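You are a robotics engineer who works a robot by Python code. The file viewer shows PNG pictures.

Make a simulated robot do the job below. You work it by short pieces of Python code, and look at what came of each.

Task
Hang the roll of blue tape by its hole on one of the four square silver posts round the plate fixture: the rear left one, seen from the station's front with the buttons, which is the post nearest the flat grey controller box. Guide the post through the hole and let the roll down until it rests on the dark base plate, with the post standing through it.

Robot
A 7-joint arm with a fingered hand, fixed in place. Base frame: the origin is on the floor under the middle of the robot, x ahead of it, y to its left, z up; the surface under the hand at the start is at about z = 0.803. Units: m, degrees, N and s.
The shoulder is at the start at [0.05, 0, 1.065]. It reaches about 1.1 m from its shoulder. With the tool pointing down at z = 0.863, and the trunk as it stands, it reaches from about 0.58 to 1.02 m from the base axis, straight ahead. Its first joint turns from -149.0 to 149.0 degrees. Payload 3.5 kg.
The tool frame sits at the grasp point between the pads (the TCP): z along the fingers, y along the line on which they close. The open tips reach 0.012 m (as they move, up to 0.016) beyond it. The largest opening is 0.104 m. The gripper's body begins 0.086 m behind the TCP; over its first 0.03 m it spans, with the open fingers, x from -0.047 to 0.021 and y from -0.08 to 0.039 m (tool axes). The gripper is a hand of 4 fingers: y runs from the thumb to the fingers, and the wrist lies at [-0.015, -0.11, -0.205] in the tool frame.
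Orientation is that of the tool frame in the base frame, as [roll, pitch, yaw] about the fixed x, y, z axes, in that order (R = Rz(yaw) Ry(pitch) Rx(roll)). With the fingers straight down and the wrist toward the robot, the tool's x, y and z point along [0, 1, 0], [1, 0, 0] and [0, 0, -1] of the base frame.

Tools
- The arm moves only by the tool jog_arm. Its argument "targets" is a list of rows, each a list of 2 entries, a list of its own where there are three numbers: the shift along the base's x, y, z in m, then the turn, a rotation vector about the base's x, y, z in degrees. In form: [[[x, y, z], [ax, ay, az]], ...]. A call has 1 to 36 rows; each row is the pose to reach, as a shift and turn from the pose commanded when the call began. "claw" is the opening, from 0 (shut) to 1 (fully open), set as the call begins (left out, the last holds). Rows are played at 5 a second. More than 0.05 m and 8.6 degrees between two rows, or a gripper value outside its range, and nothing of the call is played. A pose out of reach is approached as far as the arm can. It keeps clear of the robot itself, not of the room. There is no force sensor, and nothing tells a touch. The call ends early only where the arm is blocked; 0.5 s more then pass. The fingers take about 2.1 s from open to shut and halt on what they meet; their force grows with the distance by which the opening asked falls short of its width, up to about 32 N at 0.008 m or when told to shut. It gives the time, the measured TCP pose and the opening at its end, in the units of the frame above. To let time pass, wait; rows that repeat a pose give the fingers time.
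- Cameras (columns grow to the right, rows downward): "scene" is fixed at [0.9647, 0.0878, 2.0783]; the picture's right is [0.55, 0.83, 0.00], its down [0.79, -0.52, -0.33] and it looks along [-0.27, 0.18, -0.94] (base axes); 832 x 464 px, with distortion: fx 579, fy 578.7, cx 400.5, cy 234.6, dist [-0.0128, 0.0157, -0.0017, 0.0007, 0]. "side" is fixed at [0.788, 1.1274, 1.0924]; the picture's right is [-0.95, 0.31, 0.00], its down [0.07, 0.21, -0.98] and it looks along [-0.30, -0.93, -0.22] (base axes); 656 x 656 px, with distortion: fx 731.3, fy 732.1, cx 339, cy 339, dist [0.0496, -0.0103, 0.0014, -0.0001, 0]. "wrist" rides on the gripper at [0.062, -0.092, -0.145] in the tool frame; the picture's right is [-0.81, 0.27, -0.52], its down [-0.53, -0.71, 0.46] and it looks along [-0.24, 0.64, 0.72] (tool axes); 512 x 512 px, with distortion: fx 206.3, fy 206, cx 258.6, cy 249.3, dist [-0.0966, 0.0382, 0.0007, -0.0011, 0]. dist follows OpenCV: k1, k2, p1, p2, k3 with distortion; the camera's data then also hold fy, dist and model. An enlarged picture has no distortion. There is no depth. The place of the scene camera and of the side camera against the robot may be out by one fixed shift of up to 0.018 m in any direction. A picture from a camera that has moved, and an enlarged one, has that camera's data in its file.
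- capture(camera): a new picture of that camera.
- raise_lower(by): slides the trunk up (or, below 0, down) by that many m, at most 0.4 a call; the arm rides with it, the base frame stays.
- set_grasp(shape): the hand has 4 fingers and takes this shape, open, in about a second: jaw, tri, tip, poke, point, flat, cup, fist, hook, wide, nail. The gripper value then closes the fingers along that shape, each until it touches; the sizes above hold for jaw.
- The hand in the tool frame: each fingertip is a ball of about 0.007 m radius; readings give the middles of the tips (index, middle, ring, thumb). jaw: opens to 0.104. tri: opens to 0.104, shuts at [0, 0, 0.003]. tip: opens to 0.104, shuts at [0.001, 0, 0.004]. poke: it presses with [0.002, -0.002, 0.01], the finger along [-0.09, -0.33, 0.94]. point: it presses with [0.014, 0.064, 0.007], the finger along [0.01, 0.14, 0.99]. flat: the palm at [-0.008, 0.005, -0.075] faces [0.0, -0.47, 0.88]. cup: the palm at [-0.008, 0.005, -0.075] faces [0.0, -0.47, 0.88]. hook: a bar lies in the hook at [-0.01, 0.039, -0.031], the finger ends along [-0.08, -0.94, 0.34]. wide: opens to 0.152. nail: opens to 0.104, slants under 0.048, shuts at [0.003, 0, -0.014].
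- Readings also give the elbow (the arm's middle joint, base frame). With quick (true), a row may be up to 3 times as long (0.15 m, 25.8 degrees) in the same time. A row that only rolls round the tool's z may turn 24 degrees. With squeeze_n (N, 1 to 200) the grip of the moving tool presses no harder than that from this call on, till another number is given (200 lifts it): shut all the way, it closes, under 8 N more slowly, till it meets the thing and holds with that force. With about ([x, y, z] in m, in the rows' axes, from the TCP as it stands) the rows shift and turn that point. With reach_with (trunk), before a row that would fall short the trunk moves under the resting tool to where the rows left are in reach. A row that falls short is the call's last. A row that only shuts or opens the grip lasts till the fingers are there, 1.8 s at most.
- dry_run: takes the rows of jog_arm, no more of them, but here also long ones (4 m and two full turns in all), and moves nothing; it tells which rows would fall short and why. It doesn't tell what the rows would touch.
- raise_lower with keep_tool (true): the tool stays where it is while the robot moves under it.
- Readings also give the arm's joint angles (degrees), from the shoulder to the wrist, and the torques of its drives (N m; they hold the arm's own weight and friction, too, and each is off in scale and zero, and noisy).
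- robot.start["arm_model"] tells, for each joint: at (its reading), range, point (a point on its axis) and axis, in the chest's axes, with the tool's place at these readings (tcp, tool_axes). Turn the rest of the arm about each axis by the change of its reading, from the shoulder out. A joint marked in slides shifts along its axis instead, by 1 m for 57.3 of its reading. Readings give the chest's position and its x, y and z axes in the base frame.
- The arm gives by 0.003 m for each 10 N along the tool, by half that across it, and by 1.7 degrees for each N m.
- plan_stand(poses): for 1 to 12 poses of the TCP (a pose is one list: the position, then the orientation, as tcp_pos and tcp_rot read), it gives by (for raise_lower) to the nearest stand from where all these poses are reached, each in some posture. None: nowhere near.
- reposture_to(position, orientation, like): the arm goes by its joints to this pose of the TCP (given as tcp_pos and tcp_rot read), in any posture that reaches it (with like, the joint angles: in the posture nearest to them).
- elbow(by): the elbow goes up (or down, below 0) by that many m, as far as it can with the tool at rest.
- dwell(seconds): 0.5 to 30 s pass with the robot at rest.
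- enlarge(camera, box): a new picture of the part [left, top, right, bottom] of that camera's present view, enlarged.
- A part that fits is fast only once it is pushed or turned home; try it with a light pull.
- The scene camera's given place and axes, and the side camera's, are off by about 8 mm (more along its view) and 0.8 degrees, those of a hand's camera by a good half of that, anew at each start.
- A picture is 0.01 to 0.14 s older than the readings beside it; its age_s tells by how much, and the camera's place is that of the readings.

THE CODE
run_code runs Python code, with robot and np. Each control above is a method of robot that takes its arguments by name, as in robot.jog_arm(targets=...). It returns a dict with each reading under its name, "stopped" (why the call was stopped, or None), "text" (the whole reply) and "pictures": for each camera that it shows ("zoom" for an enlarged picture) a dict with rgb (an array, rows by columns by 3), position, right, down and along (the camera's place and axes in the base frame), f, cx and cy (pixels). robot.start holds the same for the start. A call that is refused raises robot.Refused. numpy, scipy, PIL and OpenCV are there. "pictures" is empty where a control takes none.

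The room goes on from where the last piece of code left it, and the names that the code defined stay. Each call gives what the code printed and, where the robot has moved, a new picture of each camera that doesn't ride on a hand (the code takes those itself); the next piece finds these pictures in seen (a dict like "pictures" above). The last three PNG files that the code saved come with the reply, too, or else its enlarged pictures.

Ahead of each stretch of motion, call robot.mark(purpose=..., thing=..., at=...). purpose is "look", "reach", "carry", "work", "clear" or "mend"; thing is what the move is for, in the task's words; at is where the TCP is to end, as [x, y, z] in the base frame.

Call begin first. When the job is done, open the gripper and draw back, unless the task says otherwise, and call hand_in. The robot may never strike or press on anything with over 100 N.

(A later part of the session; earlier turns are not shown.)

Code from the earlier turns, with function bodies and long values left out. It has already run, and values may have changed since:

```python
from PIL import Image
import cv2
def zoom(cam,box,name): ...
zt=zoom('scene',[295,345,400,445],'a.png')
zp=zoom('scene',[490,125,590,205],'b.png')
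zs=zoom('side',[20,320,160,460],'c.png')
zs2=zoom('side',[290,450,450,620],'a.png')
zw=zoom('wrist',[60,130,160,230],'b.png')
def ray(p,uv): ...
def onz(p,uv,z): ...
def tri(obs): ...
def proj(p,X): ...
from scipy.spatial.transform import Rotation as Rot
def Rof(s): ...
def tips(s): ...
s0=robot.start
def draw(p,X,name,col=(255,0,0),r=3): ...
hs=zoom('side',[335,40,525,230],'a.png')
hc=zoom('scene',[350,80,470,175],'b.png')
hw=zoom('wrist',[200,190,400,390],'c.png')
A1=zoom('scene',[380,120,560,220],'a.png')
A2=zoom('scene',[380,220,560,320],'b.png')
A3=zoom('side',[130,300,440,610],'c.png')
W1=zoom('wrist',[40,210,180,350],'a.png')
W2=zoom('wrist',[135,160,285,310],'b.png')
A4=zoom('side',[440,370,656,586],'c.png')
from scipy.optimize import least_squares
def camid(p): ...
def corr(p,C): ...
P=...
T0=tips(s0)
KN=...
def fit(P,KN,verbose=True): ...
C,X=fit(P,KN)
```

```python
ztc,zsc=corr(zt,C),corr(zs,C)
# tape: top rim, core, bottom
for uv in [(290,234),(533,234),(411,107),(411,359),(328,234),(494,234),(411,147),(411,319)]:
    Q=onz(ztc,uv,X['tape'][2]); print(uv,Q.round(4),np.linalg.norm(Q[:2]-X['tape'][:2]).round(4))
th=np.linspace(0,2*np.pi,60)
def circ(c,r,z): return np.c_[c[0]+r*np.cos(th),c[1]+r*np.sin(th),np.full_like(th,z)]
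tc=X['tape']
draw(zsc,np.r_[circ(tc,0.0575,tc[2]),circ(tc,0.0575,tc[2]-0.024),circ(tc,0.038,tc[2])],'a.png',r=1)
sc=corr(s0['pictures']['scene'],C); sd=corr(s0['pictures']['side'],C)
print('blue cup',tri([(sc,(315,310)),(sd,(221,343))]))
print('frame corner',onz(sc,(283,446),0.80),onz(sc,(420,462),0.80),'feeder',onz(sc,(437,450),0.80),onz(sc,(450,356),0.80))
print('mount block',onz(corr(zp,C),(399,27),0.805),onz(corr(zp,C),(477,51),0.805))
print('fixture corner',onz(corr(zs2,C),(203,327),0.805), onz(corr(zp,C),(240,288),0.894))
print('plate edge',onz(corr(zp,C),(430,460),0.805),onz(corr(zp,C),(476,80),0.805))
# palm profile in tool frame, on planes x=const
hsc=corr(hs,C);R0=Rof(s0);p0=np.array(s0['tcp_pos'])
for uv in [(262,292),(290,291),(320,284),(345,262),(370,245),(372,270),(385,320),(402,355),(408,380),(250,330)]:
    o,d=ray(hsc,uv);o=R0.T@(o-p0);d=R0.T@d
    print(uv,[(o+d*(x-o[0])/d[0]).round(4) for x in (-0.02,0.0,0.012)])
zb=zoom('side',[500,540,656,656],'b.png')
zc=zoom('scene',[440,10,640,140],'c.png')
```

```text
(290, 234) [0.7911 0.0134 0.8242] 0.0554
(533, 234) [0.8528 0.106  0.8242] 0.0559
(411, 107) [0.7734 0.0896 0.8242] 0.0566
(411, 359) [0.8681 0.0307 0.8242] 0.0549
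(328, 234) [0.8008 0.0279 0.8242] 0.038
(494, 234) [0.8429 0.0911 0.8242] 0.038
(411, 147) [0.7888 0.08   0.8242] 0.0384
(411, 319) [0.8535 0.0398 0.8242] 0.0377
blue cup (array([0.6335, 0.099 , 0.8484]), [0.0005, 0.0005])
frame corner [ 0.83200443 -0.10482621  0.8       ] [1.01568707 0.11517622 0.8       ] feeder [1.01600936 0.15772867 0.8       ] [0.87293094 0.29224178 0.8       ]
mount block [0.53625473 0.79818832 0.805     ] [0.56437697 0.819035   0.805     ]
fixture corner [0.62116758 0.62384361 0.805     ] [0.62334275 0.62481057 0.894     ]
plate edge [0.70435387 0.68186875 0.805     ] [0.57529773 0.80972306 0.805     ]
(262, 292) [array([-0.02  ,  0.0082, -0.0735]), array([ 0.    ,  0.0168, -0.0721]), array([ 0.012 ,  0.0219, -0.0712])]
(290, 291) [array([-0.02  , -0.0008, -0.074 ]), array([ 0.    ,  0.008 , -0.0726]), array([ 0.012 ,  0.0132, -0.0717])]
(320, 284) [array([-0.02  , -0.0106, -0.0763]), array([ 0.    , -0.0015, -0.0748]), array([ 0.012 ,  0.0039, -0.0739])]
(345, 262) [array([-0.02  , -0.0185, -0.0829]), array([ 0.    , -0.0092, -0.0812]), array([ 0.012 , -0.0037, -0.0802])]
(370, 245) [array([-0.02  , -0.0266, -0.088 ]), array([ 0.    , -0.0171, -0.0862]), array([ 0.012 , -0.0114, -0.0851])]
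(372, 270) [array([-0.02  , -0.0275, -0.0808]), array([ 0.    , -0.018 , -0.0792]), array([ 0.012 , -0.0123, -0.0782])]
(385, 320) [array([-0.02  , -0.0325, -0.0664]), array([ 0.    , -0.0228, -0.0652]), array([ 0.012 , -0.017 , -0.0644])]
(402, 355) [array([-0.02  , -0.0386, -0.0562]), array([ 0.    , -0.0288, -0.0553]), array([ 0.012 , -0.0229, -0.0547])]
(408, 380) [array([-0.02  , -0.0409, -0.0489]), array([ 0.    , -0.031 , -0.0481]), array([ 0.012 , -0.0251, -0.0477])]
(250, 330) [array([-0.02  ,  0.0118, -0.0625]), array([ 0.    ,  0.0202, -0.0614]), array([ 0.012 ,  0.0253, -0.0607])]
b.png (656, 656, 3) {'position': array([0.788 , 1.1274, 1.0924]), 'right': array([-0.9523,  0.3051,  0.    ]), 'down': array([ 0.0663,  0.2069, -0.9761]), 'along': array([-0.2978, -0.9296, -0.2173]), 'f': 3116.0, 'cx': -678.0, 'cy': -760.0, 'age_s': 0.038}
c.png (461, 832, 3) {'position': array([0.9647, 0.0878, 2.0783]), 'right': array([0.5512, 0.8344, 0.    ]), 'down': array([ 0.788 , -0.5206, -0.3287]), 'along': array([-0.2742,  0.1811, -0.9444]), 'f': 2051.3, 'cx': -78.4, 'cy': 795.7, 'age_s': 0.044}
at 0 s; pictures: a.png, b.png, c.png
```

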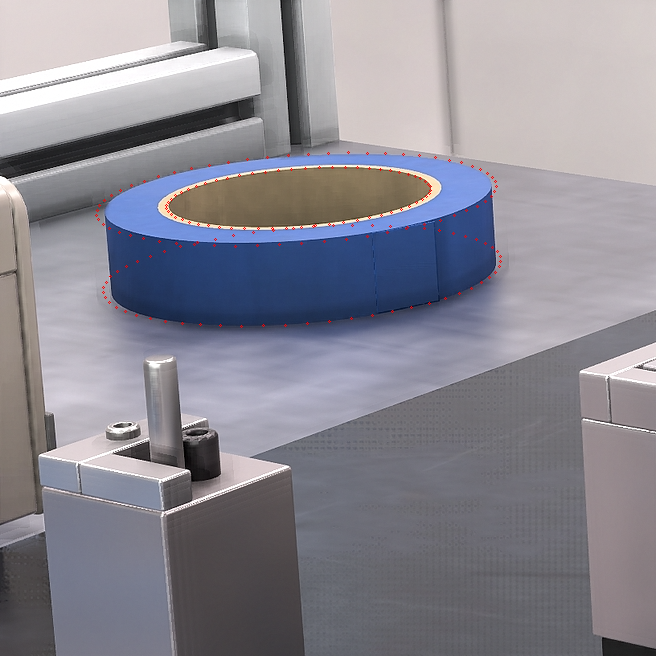

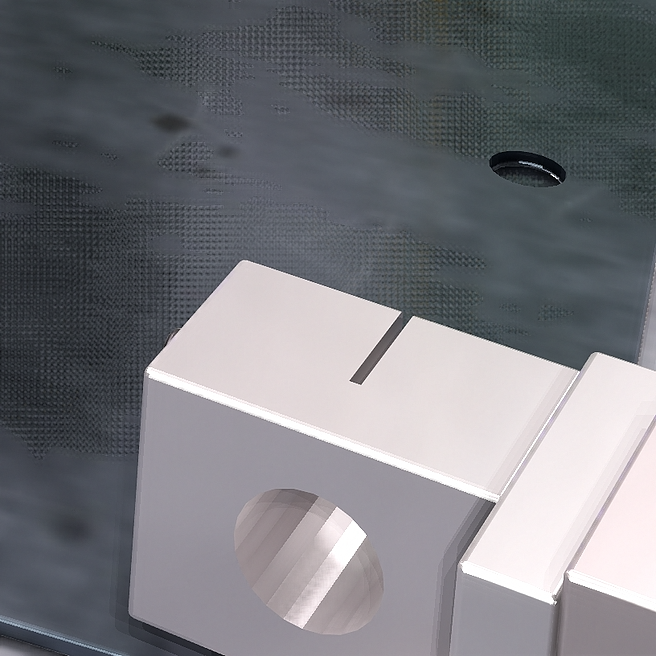

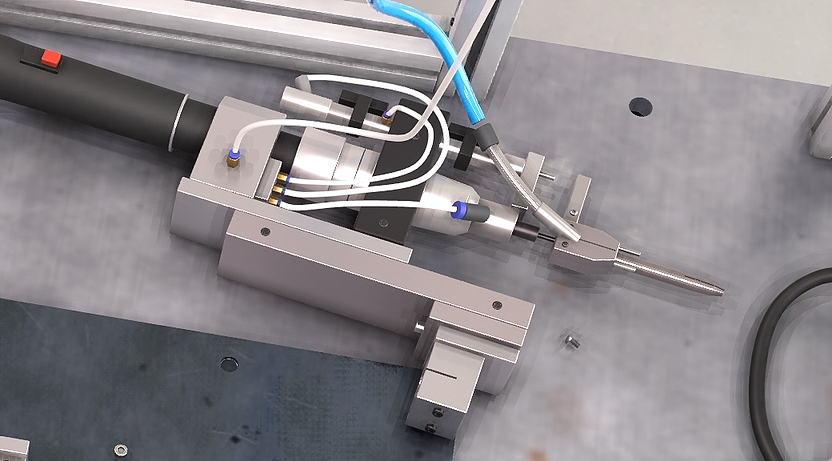

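```python
robot.mark(purpose='reach',thing='roll of blue tape',at=[0.821,0.064,0.818])
s=robot.set_grasp(shape='wide'); print(s['text'])
hs2=zoom('side',[325,40,525,240],'a.png'); draw(corr(hs2,C),tips(s),'a.png')
def rows_from(way,step=0.04,rstep=6.0,ease=True):
    # way: list of (shift, yaw turn); smooth path through them, sampled with eased speed
    from scipy.interpolate import PchipInterpolator
    W=np.array([[0,0,0,0]]+[list(a)+[b] for a,b in way],float)
    L=np.r_[0,np.cumsum(np.maximum(np.linalg.norm(np.diff(W[:,:3],axis=0),axis=1),np.abs(np.diff(W[:,3]))/rstep*step))]
    f=PchipInterpolator(L,W)
    n=int(np.ceil(L[-1]/step))+ (2 if ease else 0)
    v=np.ones(n)
    if ease and n>4: v[0]=v[-1]=0.35; v[1]=v[-2]=0.75
    t=np.cumsum(v)/v.sum()*L[-1]
    return [[[round(float(x),5) for x in w[:3]],[0,0,round(float(w[3]),3)]] for w in f(t)]
p=np.array(s['tcp_pos'])
rows=rows_from([(np.array([0.70,0.19,0.99])-p,3),(np.array([0.821,0.064,0.885])-p,4.9)])
print(len(rows)); print(robot.dry_run(targets=rows)['text'])
print(robot.plan_stand(poses=[[0.821,0.064,0.818,180,0,95],[0.623,0.713,0.822,180,0,135],[0.623,0.713,0.96,180,0,135]])['text'])
```

```text
clock: 0.9
tcp_pos: [0.4687, 0.4316, 1.0634]
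tcp_rot: [179.9, 0.1, 90.0]
grip_width: 0.1492
shape: wide
fingertips: [[0.0063, 0.082, -0.0132], [-0.0107, 0.0813, -0.012], [-0.0287, 0.0818, -0.0153], [-0.0009, -0.0825, -0.0144]]
joint angles: [-53.5, 111.6, 3.7, 5.3, -29.0, -87.7, 48.3]
joint torques: [-0.15, 15.31, 15.34, 9.4, -0.5, 0.62, 0.07]
elbow: [0.3045, 0.3431, 1.231]
trunk travel left (down, up): [-0.55, 0.16]
chest position: [-0.0015, 0.0006, 1.0636]
chest axes: [[1.0, 0.0, 0.0006], [0.0, 1.0, -0.001], [-0.0006, 0.001, 1.0]]
a.png (656, 656, 3) {'position': array([0.788 , 1.1274, 1.0924]), 'right': array([-0.9523,  0.3051,  0.    ]), 'down': array([ 0.0663,  0.2069, -0.9761]), 'along': array([-0.2978, -0.9296, -0.2173]), 'f': 2406.7, 'cx': 46.0, 'cy': 978.6, 'age_s': 0.042}
16
every row is in reach
fingertips at the last pose, as now bent (base frame): [[0.902, 0.076, 0.899], [0.904, 0.059, 0.898], [0.905, 0.042, 0.902], [0.739, 0.055, 0.9]]
by: 0.0
at 1 s; pictures: scene, side, a.png
```

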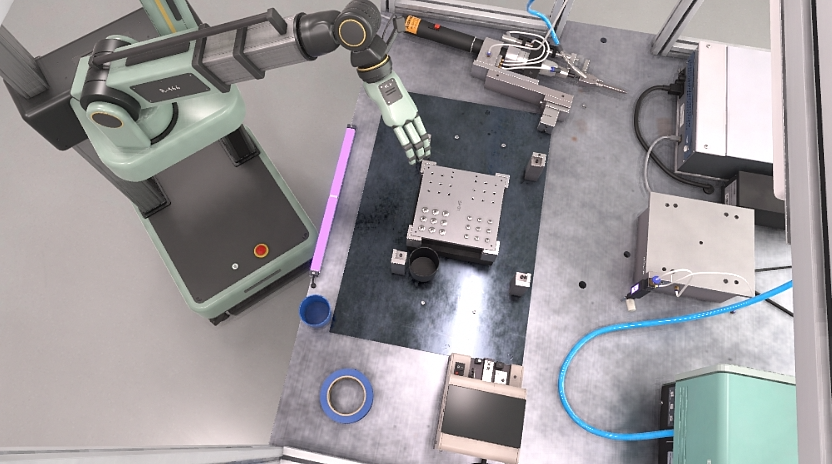

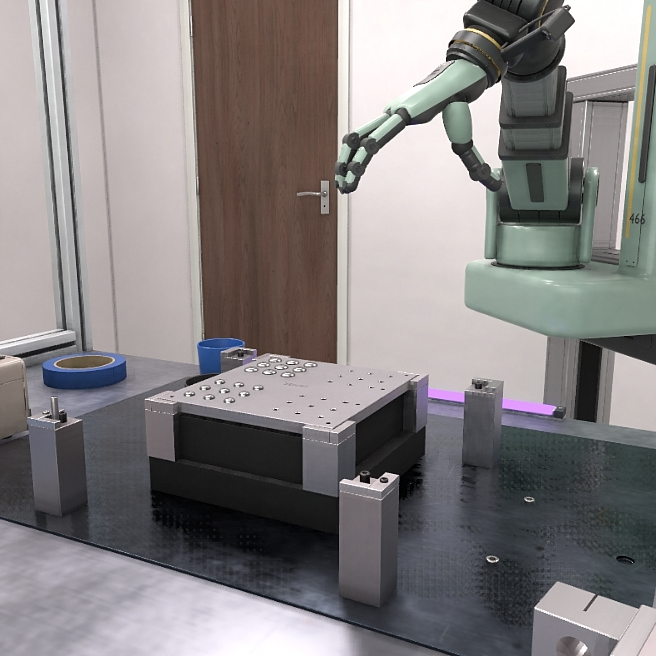

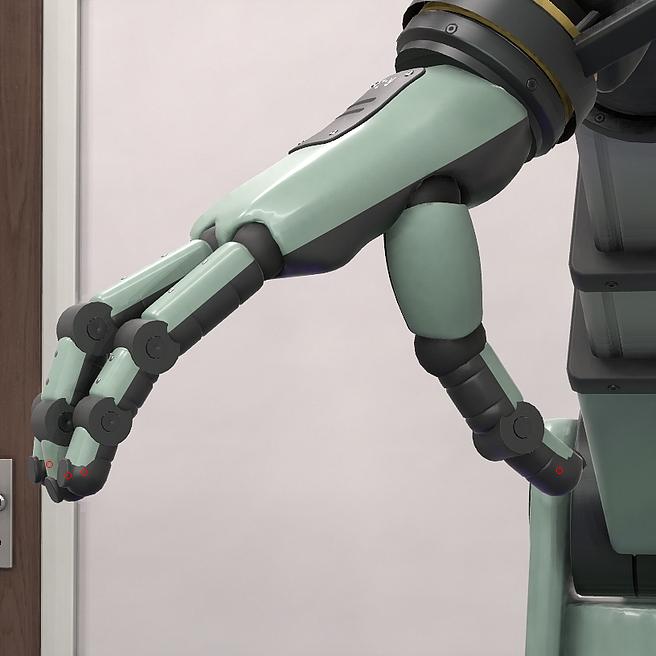

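```python
cmd=np.array([0.821,0.064,0.885])
s=robot.jog_arm(targets=rows,claw=0.88); print(s['text'])
w1=robot.capture(camera='wrist')['pictures']['wrist']
tc=np.array([0.8214,0.0593,0.8242])
draw(corr(w1,C),np.r_[circ(tc,0.0556,tc[2]),circ(tc,0.038,tc[2])],'w.png',r=1)
h3=zoom('side',[20,250,200,430],'a.png'); draw(corr(h3,C),tips(s),'a.png')
s1=s
```

```text
clock: 4.8
tcp_pos: [0.8227, 0.0623, 0.8867]
tcp_rot: [-179.8, 0.1, 94.5]
grip_width: 0.1333
shape: wide
fingertips: [[0.0062, 0.0724, -0.0056], [-0.0105, 0.0735, -0.0066], [-0.0276, 0.0741, -0.0087], [0.0002, -0.0745, -0.0073]]
joint angles: [-3.3, 92.4, 6.9, 8.3, 0.9, -55.7, -1.6]
joint torques: [-0.29, 20.84, 2.25, 0.05, 0.01, 0.87, 0.1]
elbow: [0.6155, 0.0324, 1.0894]
joints allow a turn about the tool's z of: [120.0, -120.0]
trunk travel left (down, up): [-0.55, 0.16]
chest position: [-0.0004, -0.0011, 1.0644]
chest axes: [[1.0, 0.0, 0.0002], [0.0, 1.0, -0.0005], [-0.0002, 0.0005, 1.0]]
a.png (656, 656, 3) {'position': array([0.788 , 1.1274, 1.0924]), 'right': array([-0.9523,  0.3051,  0.    ]), 'down': array([ 0.0663,  0.2069, -0.9761]), 'along': array([-0.2978, -0.9296, -0.2173]), 'f': 2675.0, 'cx': 1159.6, 'cy': 324.5, 'age_s': 0.028}
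at 5 s; pictures: scene, side, w.png, a.png
```

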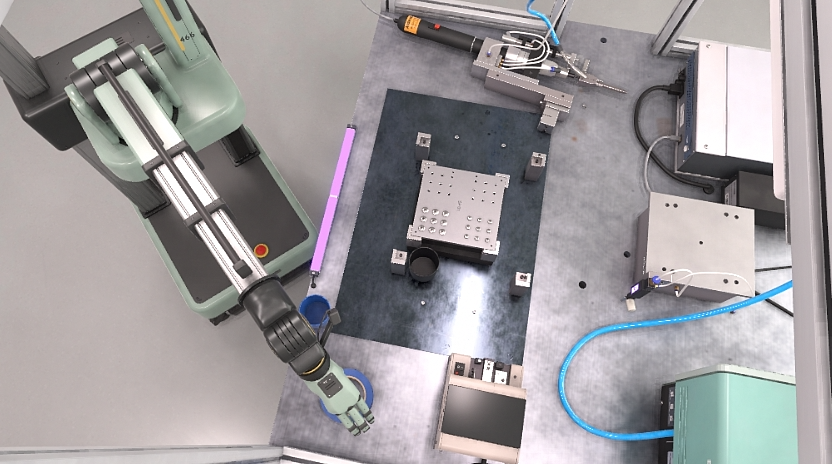

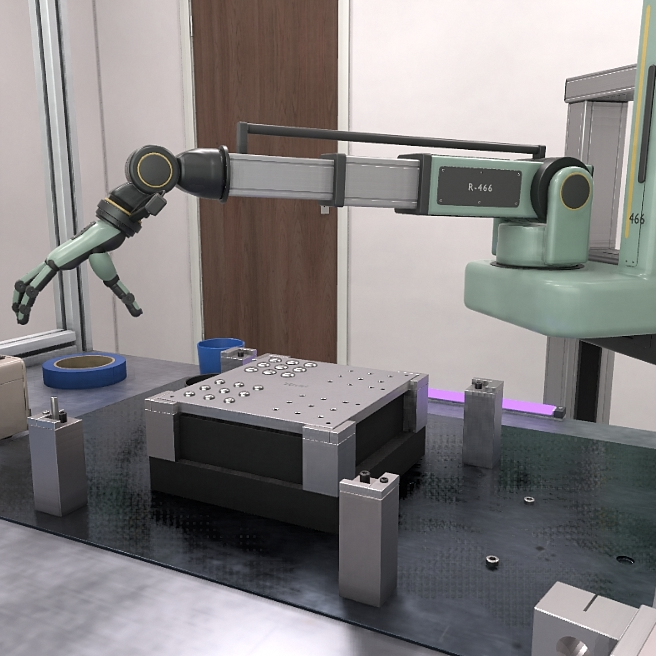

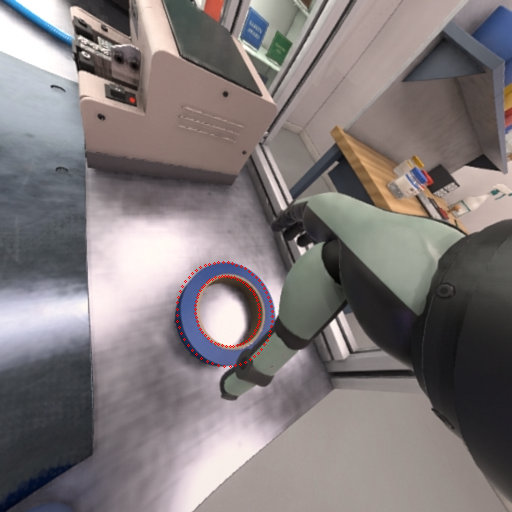

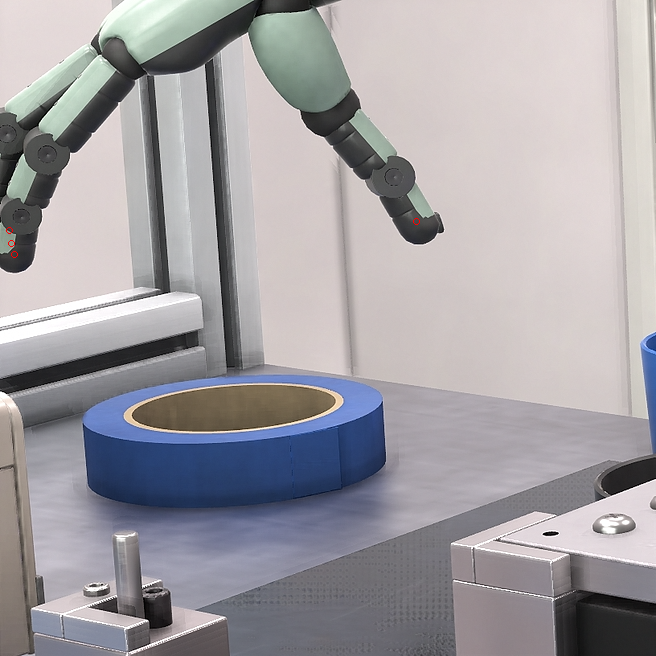

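```python
w1z=zoom('wrist',[165,250,295,380],'a.png')
def tapemask(p):
    hsv=cv2.cvtColor(p['rgb'],cv2.COLOR_RGB2HSV).astype(int)
    return hsv
draw(corr(w1z,C),np.r_[circ(tc,0.0556,tc[2]),circ(tc,0.038,tc[2]),circ(tc,0.038,tc[2]-0.024)],'b.png',r=1)
Image.open('a.png').resize((1024,1024),Image.LANCZOS).save('a.png');Image.open('b.png').resize((1024,1024),Image.LANCZOS).save('b.png')
```

```text
a.png (512, 512, 3) {'position': array([0.7274, 0.1161, 1.032 ]), 'right': array([ 0.3412, -0.7842,  0.5183]), 'down': array([-0.6693, -0.5899, -0.4517]), 'along': array([ 0.66  , -0.1927, -0.7261]), 'f': 774.2, 'cx': 368.5, 'cy': -2.6, 'age_s': 0.038}
at 5 s; pictures: a.png, b.png
```

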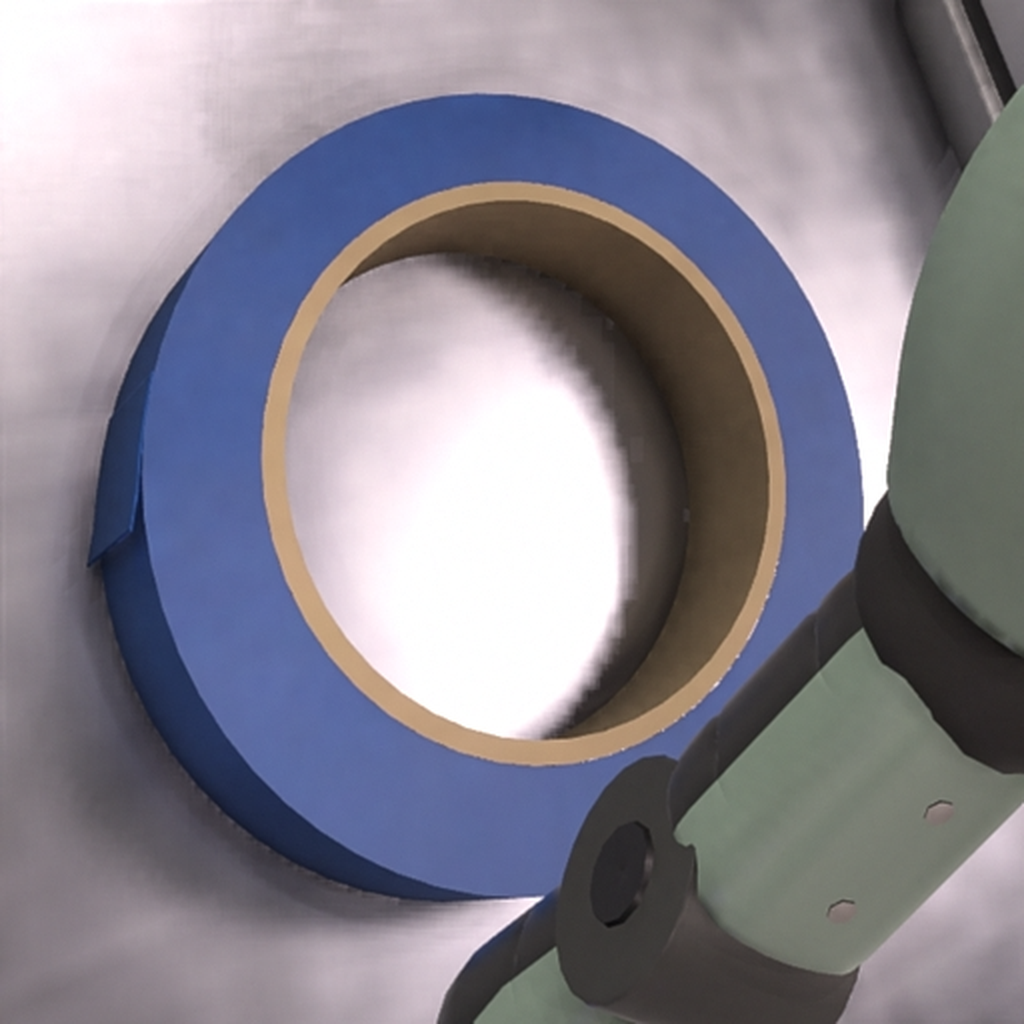

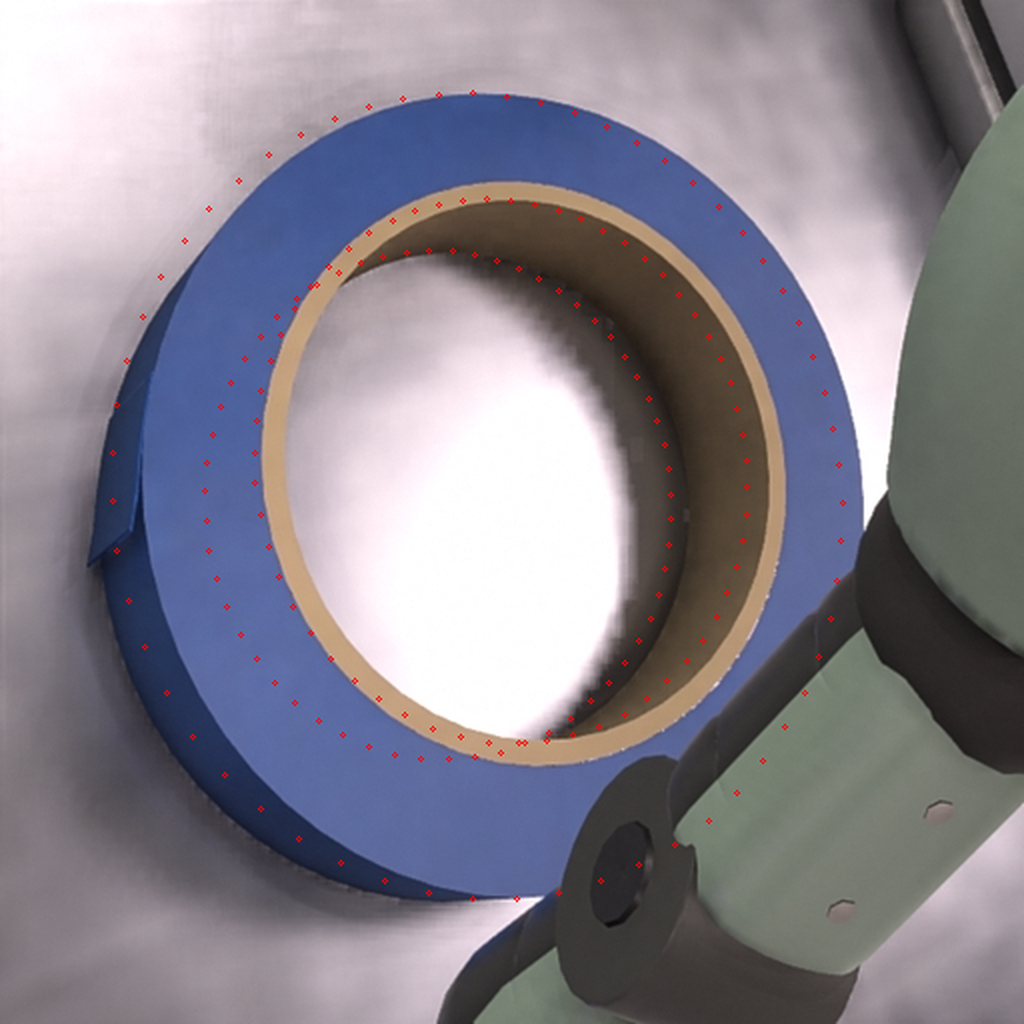

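```python
def edgepts_core(p):
    hsv=cv2.cvtColor(p['rgb'],cv2.COLOR_RGB2HSV).astype(int)
    blue=(hsv[...,0]>100)&(hsv[...,0]<125)&(hsv[...,1]>70)
    tan=(hsv[...,0]>8)&(hsv[...,0]<28)&(hsv[...,1]>50)&(hsv[...,2]>110)
    k=np.ones((3,3),np.uint8)
    e=(cv2.dilate(blue.astype(np.uint8),k,iterations=2)>0)&(cv2.dilate(tan.astype(np.uint8),k,iterations=2)>0)
    v,u=np.nonzero(e); return np.c_[u,v].astype(float)
def fitcircle(p,uv,z):
    Q=np.array([onz(p,a,z) for a in uv])
    S=least_squares(lambda x:np.hypot(Q[:,0]-x[0],Q[:,1]-x[1])-x[2],[Q[:,0].mean(),Q[:,1].mean(),0.04],loss='soft_l1',f_scale=0.0005)
    return S.x,np.std(S.fun)
obs=[]
for p in (zt,w1z):
    pc=corr(p,C); x,e=fitcircle(pc,edgepts_core(p),0.8242); print(x,e)
    obs.append((p,tuple(proj(pc,[x[0],x[1],0.8242])[0])))
P['tape']=obs+[(zs,(299.5,197))]
T1=tips(s1);T2=np.array([0.4687,0.4316,1.0634])
KN2=KN+[(h3,(420,226),T1[3],3),(h3,(15,255),T1[0],3)]
C,X=fit(P,KN2)
for p in (zt,w1z): print(fitcircle(corr(p,C),edgepts_core(p),X['tape'][2]))
```

```text
[0.8209368  0.0598179  0.04077608] 0.0004842864153635027
[0.82362794 0.05612661 0.04108713] 0.0003094071703378093
cost 11.987659388483289
[[ 10.07 -10.62  -6.5    0.58   0.07   0.3 ]
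 [  3.8   13.96 -11.04   0.34   0.06  -0.26]
 [ -0.48  -0.75   1.77  -0.15   0.07   0.06]]
tall [0.629  0.7036 0.8879] [1.1 1.2 1.1] [[1.0, 0.1], [0.4, -0.1], [0.3, 0.2]]
low [0.62   0.7165 0.888 ] [1.1 1.2 1.1] [[0.2, 0.3], [0.9, 0.2], [0.7, -0.4]]
otc [0.6271 0.7304 0.8858] [1.1 1.2 1.2] [[0.1, 0.9], [-0.2, -0.3], [-0.5, 0.2]]
w1 [0.5262 0.7004 0.807 ] [1.2 1.3 1. ] [[0.5, -0.5], [-0.3, -0.0], [-0.1, 0.3]]
w2 [0.4428 0.6173 0.8067] [1.1 1.3 0.9] [[0.5, -0.1], [0.2, -0.3], [0.2, 0.1]]
FLtall [0.4414 0.5159 0.8856] [0.9 1.1 0.8] [[-1.0, -0.1], [0.8, 0.2], [0.3, -0.6]]
hRL [0.6239 0.6024 0.8896] [1.  1.1 1. ] [[-0.1, 0.1], [0.0, 0.0], [-0.0, -0.1]]
hFL [0.5053 0.4834 0.8898] [0.8 1.1 0.8] [[-0.2, 0.4], [0.3, 0.1], [-0.1, -0.1]]
hRR [0.737  0.4896 0.8896] [0.9 1.1 1. ] [[-0.3, -0.1], [-0.3, -0.1], [-0.2, -0.0]]
hFR [0.6182 0.3708 0.8893] [0.8 1.2 1. ] [[0.7, -0.5], [0.7, 0.2]]
h1 [0.5843 0.5613 0.8897] [0.9 1.1 0.9] [[-0.1, 0.6], [0.2, -0.0], [-0.2, -0.1]]
h2 [0.5463 0.5232 0.8897] [0.9 1.1 0.8] [[0.1, 0.0], [0.0, 0.1], [0.0, 0.1]]
FRtall [0.6436 0.3144 0.8859] [0.8 1.2 1. ] [[-0.3, -0.6], [-0.7, 0.2]]
RRpin [0.8339 0.5086 0.9035] [0.9 1.2 1.1] [[0.1, -0.9], [-0.1, 0.2], [0.9, 0.1]]
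RRlow [0.842  0.4948 0.8874] [0.9 1.2 1.1] [[-0.6, -0.0], [0.0, 0.1], [0.1, -0.7]]
barL [0.2728 0.4129 0.8134] [1.2 1.5 1.1] [[-0.0, -0.2], [-0.1, 0.1]]
tape [0.8228 0.0561 0.8245] [0.7 1.1 1. ] [[0.1, 0.6], [-0.3, 0.2], [-0.1, -0.3]]
w3 [0.8256 0.3911 0.8075] [1.  1.2 1.2] [[0.5, 0.4], [-0.4, 0.9]]
pb1 [0.6485 0.7091 0.8035] [1.2 1.3 1.2] [[-0.5, -0.6], [-0.3, 0.3]]
pb2 [0.6063 0.7098 0.8031] [1.2 1.3 1.2] [[-0.8, -0.3], [-0.9, 0.4]]
pb3 [0.6281 0.6886 0.803 ] [1.2 1.3 1.3] [[-0.6, 0.0], [-0.0, -0.4]]
K [-1.6 -1. ]
K [0.  0.8]
K [2.1 0.3]
K [ 0.1 -1.7]
K [-0.9 -0.3]
K [-1.6 -0.9]
K [ 1.4 -7. ]
K [-0.8 -1.8]
K [3.3 1.9]
(array([0.82253869, 0.05619448, 0.04101503]), np.float64(0.00048699827832201695))
(array([0.82288867, 0.0560248 , 0.0410825 ]), np.float64(0.00030915633854564924))
at 5 s; pictures: none, as the robot has not moved
```

```python
goal=np.array([0.8224,0.0611,0.817])
robot.mark(purpose='reach',thing='roll of blue tape',at=goal.tolist())
d=goal-np.array(s['tcp_pos'])
rows=[[(d*np.array([min(1,1.5*t),min(1,1.5*t),t])).tolist(),[0,0,0]] for t in (0.2,0.5,0.78,0.94,1.0)]
s=robot.jog_arm(targets=rows); print(s['text'])
print(tips(s).round(4))
h4=zoom('side',[10,280,170,440],'a.png')
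Image.fromarray(robot.capture(camera='wrist')['pictures']['wrist']['rgb']).save('w.png')
```

```text
clock: 6.4
tcp_pos: [0.8198, 0.0611, 0.8194]
tcp_rot: [179.1, 0.3, 94.9]
grip_width: 0.1333
shape: wide
fingertips: [[0.0062, 0.0724, -0.0056], [-0.0105, 0.0735, -0.0066], [-0.0284, 0.0762, -0.0103], [0.0002, -0.0745, -0.0073]]
joint angles: [-3.3, 86.3, 6.8, 8.2, 1.1, -48.5, -2.2]
joint torques: [-0.23, 14.95, 0.75, -0.17, 0.22, 0.03, 0.13]
elbow: [0.6108, 0.0304, 1.0286]
joints allow a turn about the tool's z of: [130.0, -130.0]
trunk travel left (down, up): [-0.55, 0.16]
chest position: [-0.001, 0.0009, 1.0649]
chest axes: [[1.0, 0.0, 0.0009], [0.0, 1.0, -0.0004], [-0.0009, 0.0004, 1.0]]
[[0.8913 0.0735 0.8261]
 [0.8938 0.0569 0.8272]
 [0.898  0.0394 0.831 ]
 [0.7454 0.055  0.8255]]
a.png (656, 656, 3) {'position': array([0.788 , 1.1274, 1.0924]), 'right': array([-0.9523,  0.3051,  0.    ]), 'down': array([ 0.0663,  0.2069, -0.9761]), 'along': array([-0.2978, -0.9296, -0.2173]), 'f': 3012.1, 'cx': 1345.6, 'cy': 242.1, 'age_s': 0.046}
at 6 s; pictures: scene, side, a.png, w.png
```

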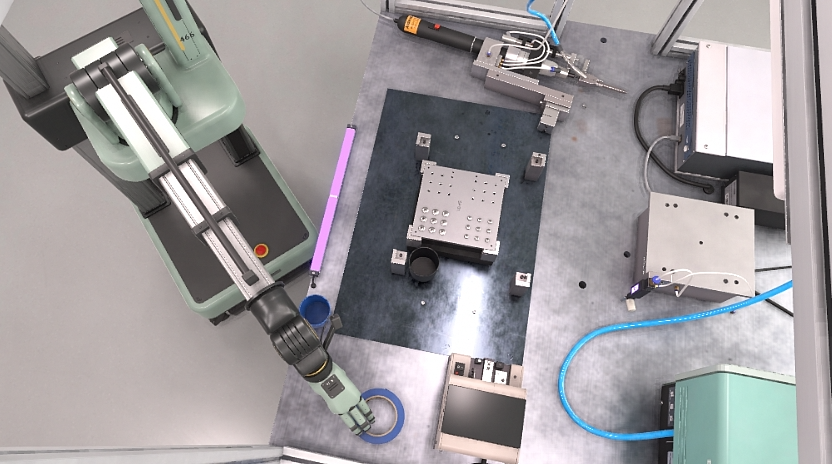

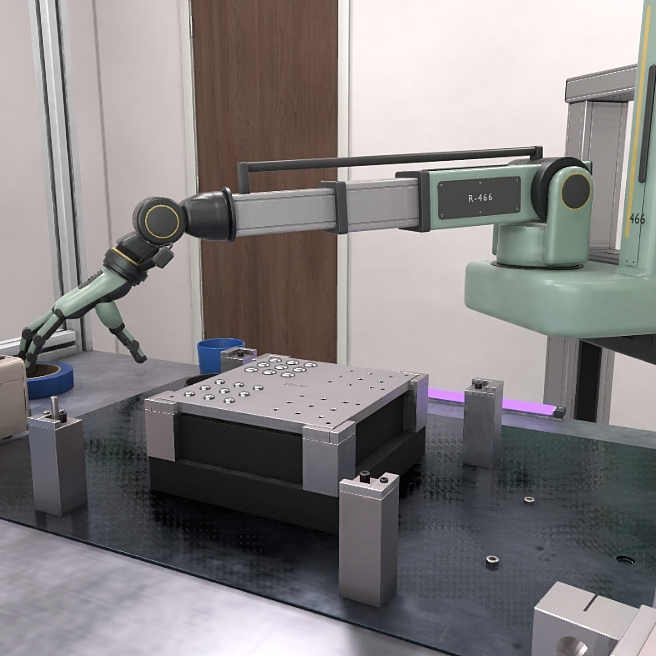

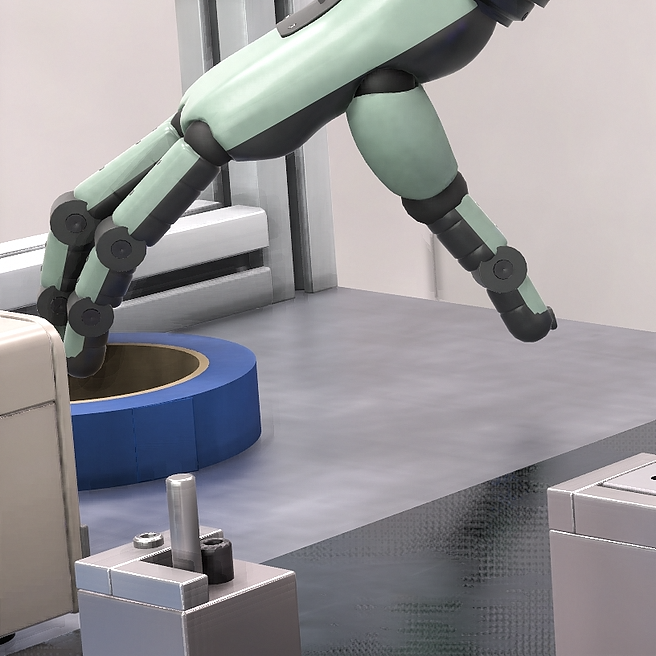

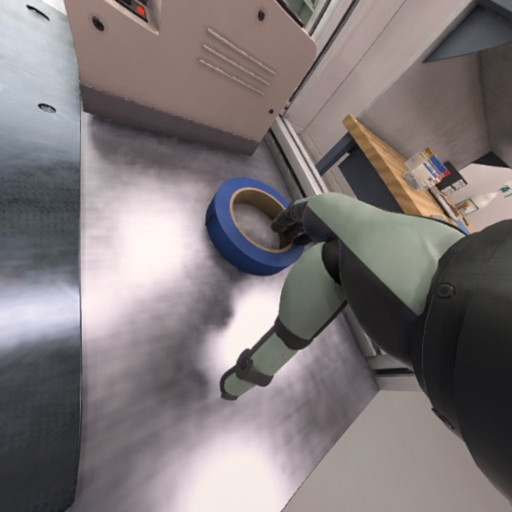

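```python
zt2=zoom('scene',[325,365,455,464],'a.png')
w2z=zoom('wrist',[190,160,330,300],'b.png')
for p in (zt2,w2z): print(fitcircle(corr(p,C),edgepts_core(p),X['tape'][2]))
sc=corr(seen['scene'],C)
zt2c=corr(zt2,C)
w2=robot.capture(camera='wrist')['pictures']['wrist']; w2c=corr(w2,C)
print('feeder base',onz(w2c,(83,112),0.8005),onz(w2c,(251,154),0.8005))
print('frame',onz(w2c,(268,136),0.8005),onz(w2c,(375,388),0.8005))
zf=zoom('scene',[260,400,480,464],'c.png')
```

```text
a.png (461, 832, 3) {'position': array([0.9647, 0.0878, 2.0783]), 'right': array([0.5512, 0.8344, 0.    ]), 'down': array([ 0.788 , -0.5206, -0.3287]), 'along': array([-0.2742,  0.1811, -0.9444]), 'f': 2675.6, 'cx': 464.9, 'cy': -604.3, 'age_s': 0.018}
b.png (512, 512, 3) {'position': array([0.7212, 0.1155, 0.962 ]), 'right': array([ 0.3357, -0.7816,  0.5257]), 'down': array([-0.6563, -0.5944, -0.4647]), 'along': array([ 0.6757, -0.1891, -0.7125]), 'f': 733.8, 'cx': 250.2, 'cy': 327.9, 'age_s': 0.023}
(array([0.89358927, 0.08884995, 0.04104422]), np.float64(0.00047594964809048176))
(array([0.89404342, 0.08870056, 0.0412873 ]), np.float64(0.000453036572461479))
feeder base [0.879352   0.29065184 0.8005    ] [1.02629441 0.15276378 0.8005    ]
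frame [1.1228504  0.15638243 0.8005    ] [ 0.81198804 -0.12213526  0.8005    ]
c.png (461, 832, 3) {'position': array([0.9647, 0.0878, 2.0783]), 'right': array([0.5512, 0.8344, 0.    ]), 'down': array([ 0.788 , -0.5206, -0.3287]), 'along': array([-0.2742,  0.1811, -0.9444]), 'f': 2181.1, 'cx': 531.7, 'cy': -443.9, 'age_s': 0.018}
at 6 s; pictures: a.png, b.png, c.png
```

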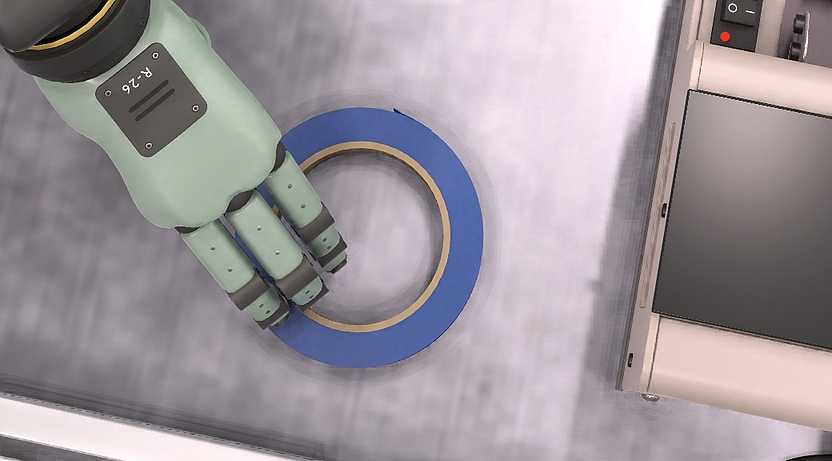

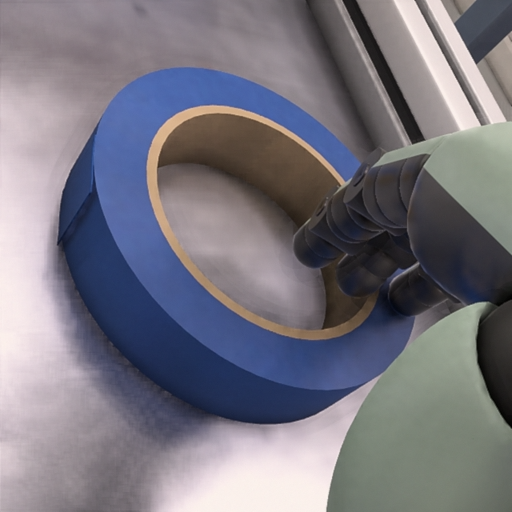

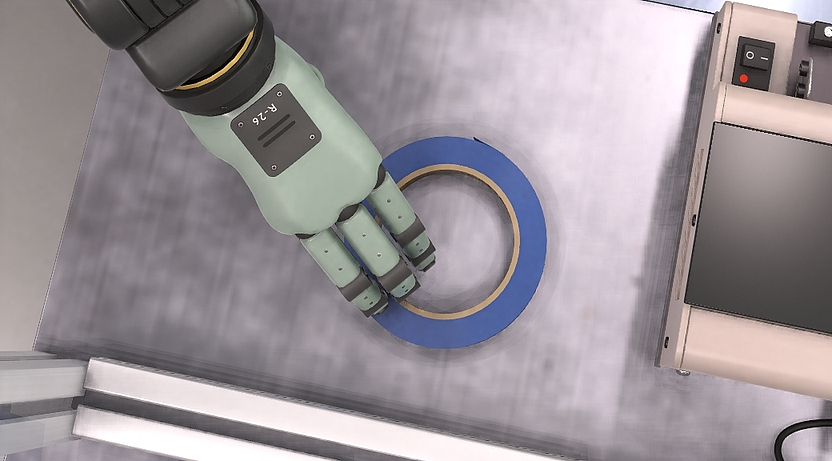

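```python
tc=np.array([0.8938,0.0888,0.8245])
yaw=np.radians(115); xt=np.array([np.cos(yaw),np.sin(yaw),0])
goal2=np.array([tc[0],tc[1],0.817])+0.005*xt
robot.mark(purpose='mend',thing='roll of blue tape',at=goal2.round(4).tolist())
d=goal2-goal; dy=115-94.6
prof=[(0,0.012),(0.03,0.028),(0.25,0.038),(0.55,0.041),(0.83,0.039),(0.97,0.034),(1,0.030)]
rows=[[[d[0]*a,d[1]*a,z],[0,0,dy*a]] for a,z in prof]
dr=robot.dry_run(targets=rows)['text'];print(dr)
if 'every row is in reach' in dr:
    s=robot.jog_arm(targets=rows); print(s['text']); print(tips(s).round(4))
    w3z=zoom('wrist',[150,230,320,400],'b.png')
    print(fitcircle(corr(w3z,C),edgepts_core(w3z),0.8245))
```

```text
every row is in reach
fingertips at the last pose, as now bent (base frame): [[0.954, 0.131, 0.852], [0.962, 0.116, 0.852], [0.971, 0.101, 0.856], [0.822, 0.062, 0.853]]
clock: 9.1
tcp_pos: [0.8909, 0.0953, 0.8441]
tcp_rot: [-179.8, 0.1, 115.1]
grip_width: 0.1324
shape: wide
fingertips: [[0.0062, 0.0724, -0.0056], [-0.0113, 0.0741, -0.0046], [-0.0277, 0.0737, -0.0088], [0.0002, -0.0745, -0.0073]]
joint angles: [-2.6, 88.9, 9.3, 10.6, 16.4, -55.3, -27.9]
joint torques: [0.49, 24.19, -0.31, -1.86, 0.32, 0.61, 0.06]
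elbow: [0.6965, 0.0292, 1.0526]
joints allow a turn about the tool's z of: [120.0, -70.0]
trunk travel left (down, up): [-0.55, 0.16]
chest position: [0.0001, -0.001, 1.0653]
chest axes: [[1.0, 0.0, 0.0], [0.0, 1.0, -0.0005], [0.0, 0.0005, 1.0]]
[[0.9538 0.1316 0.8494]
 [0.9628 0.1165 0.8485]
 [0.9694 0.1015 0.8527]
 [0.8234 0.0639 0.8517]]
b.png (512, 512, 3) {'position': array([0.78  , 0.1104, 0.9888]), 'right': array([ 0.5946, -0.6167,  0.5158]), 'down': array([-0.4206, -0.7853, -0.4542]), 'along': array([ 0.6853,  0.0532, -0.7263]), 'f': 589.5, 'cx': 327.2, 'cy': 56.5, 'age_s': 0.036}
(array([0.89084492, 0.08810592, 0.04084909]), np.float64(0.00039911527998699633))
at 9 s; pictures: scene, side, b.png
```

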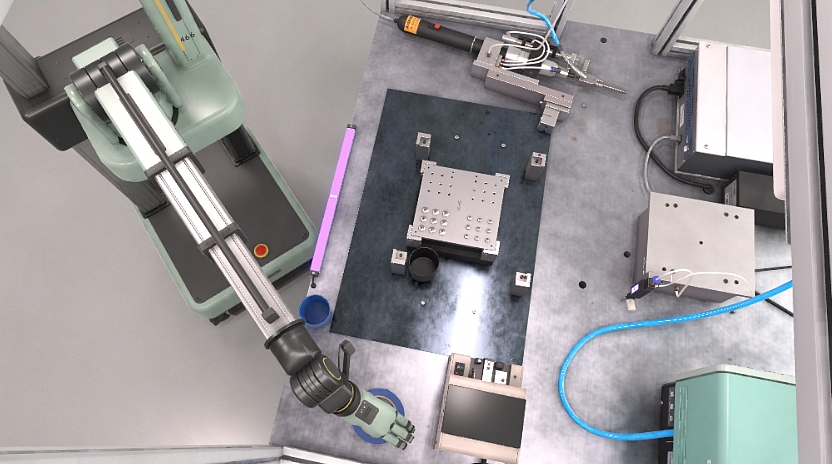

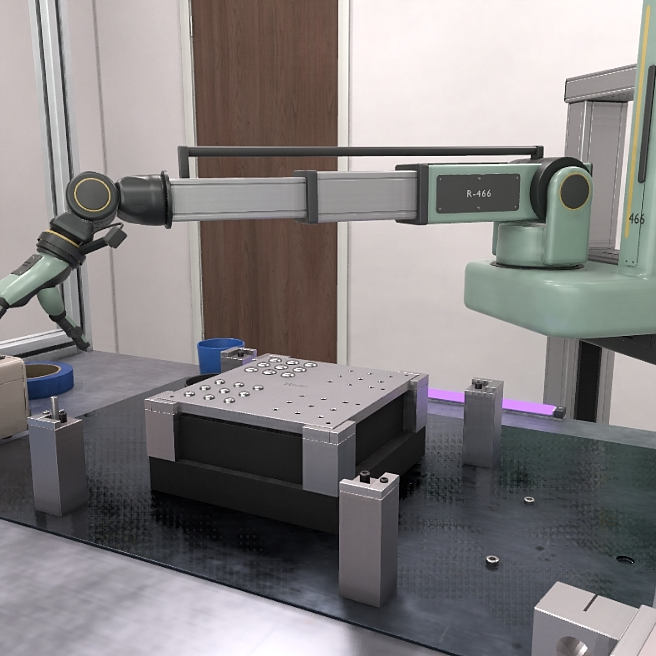

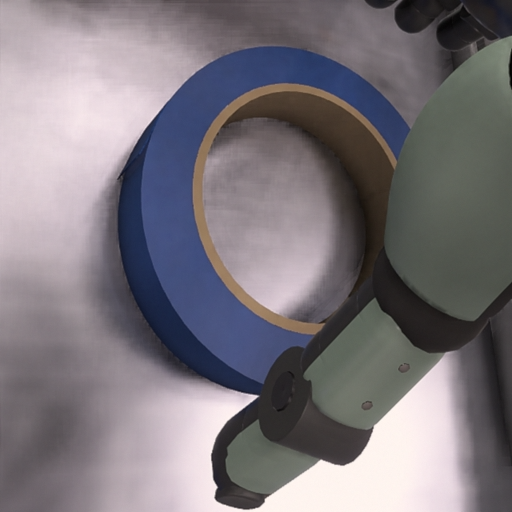

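```python
zt3=zoom('scene',[325,365,455,464],'a.png')
ep=edgepts_core(zt3); print(len(ep))
if len(ep)>20: print(fitcircle(corr(zt3,C),ep,0.8245))
d=np.array([-0.0012,-0.0018,-0.028])
robot.mark(purpose='reach',thing='roll of blue tape',at=(np.array(s['tcp_pos'])+d).round(4).tolist())
rows=[[(d*np.array([min(1,1.5*t),min(1,1.5*t),t])).tolist(),[0,0,0]] for t in (0.35,0.78,1.0)]
s=robot.jog_arm(targets=rows); print(s['text']); print(tips(s).round(4))
w4z=zoom('wrist',[150,230,340,420],'b.png')
x,e=fitcircle(corr(w4z,C),edgepts_core(w4z),0.8245); print(x,e, Rof(s).T@(np.array([x[0],x[1],0.8245])-s['tcp_pos']))
h4=zoom('side',[0,300,130,430],'c.png')
```

```text
a.png (461, 832, 3) {'position': array([0.9647, 0.0878, 2.0783]), 'right': array([0.5512, 0.8344, 0.    ]), 'down': array([ 0.788 , -0.5206, -0.3287]), 'along': array([-0.2742,  0.1811, -0.9444]), 'f': 2675.6, 'cx': 464.9, 'cy': -604.3, 'age_s': 0.032}
748
(array([0.89358098, 0.08887208, 0.04102587]), np.float64(0.0004887854363231183))
clock: 10.2
tcp_pos: [0.8889, 0.0919, 0.819]
tcp_rot: [-179.9, 0.0, 115.1]
grip_width: 0.1324
shape: wide
fingertips: [[0.0062, 0.0724, -0.0056], [-0.0113, 0.0741, -0.0046], [-0.0277, 0.0737, -0.0088], [0.0002, -0.0745, -0.0073]]
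joint angles: [-2.4, 86.9, 9.3, 10.6, 17.0, -53.4, -28.9]
joint torques: [0.68, 23.19, -1.11, -2.65, 0.35, 0.74, 0.01]
elbow: [0.6925, 0.0277, 1.029]
joints allow a turn about the tool's z of: [120.0, -70.0]
trunk travel left (down, up): [-0.55, 0.16]
chest position: [0.0001, -0.001, 1.0653]
chest axes: [[1.0, 0.0, 0.0], [0.0, 1.0, -0.0005], [0.0, 0.0005, 1.0]]
[[0.9518 0.1282 0.8245]
 [0.9608 0.1131 0.8235]
 [0.9674 0.0981 0.8277]
 [0.8214 0.0605 0.8264]]
b.png (512, 512, 3) {'position': array([0.7804, 0.108 , 0.9622]), 'right': array([ 0.5948, -0.6156,  0.5169]), 'down': array([-0.4172, -0.7861, -0.456 ]), 'along': array([ 0.6871,  0.0555, -0.7244]), 'f': 524.2, 'cx': 292.1, 'cy': 50.9, 'age_s': 0.024}
[0.89279936 0.08901486 0.04084227] 0.00039086810791350897 [-0.0042668   0.00229766 -0.00550402]
c.png (656, 656, 3) {'position': array([0.788 , 1.1274, 1.0924]), 'right': array([-0.9523,  0.3051,  0.    ]), 'down': array([ 0.0663,  0.2069, -0.9761]), 'along': array([-0.2978, -0.9296, -0.2173]), 'f': 3712.0, 'cx': 1707.5, 'cy': 197.3, 'age_s': 0.014}
at 10 s; pictures: scene, side, a.png, b.png, c.png
```

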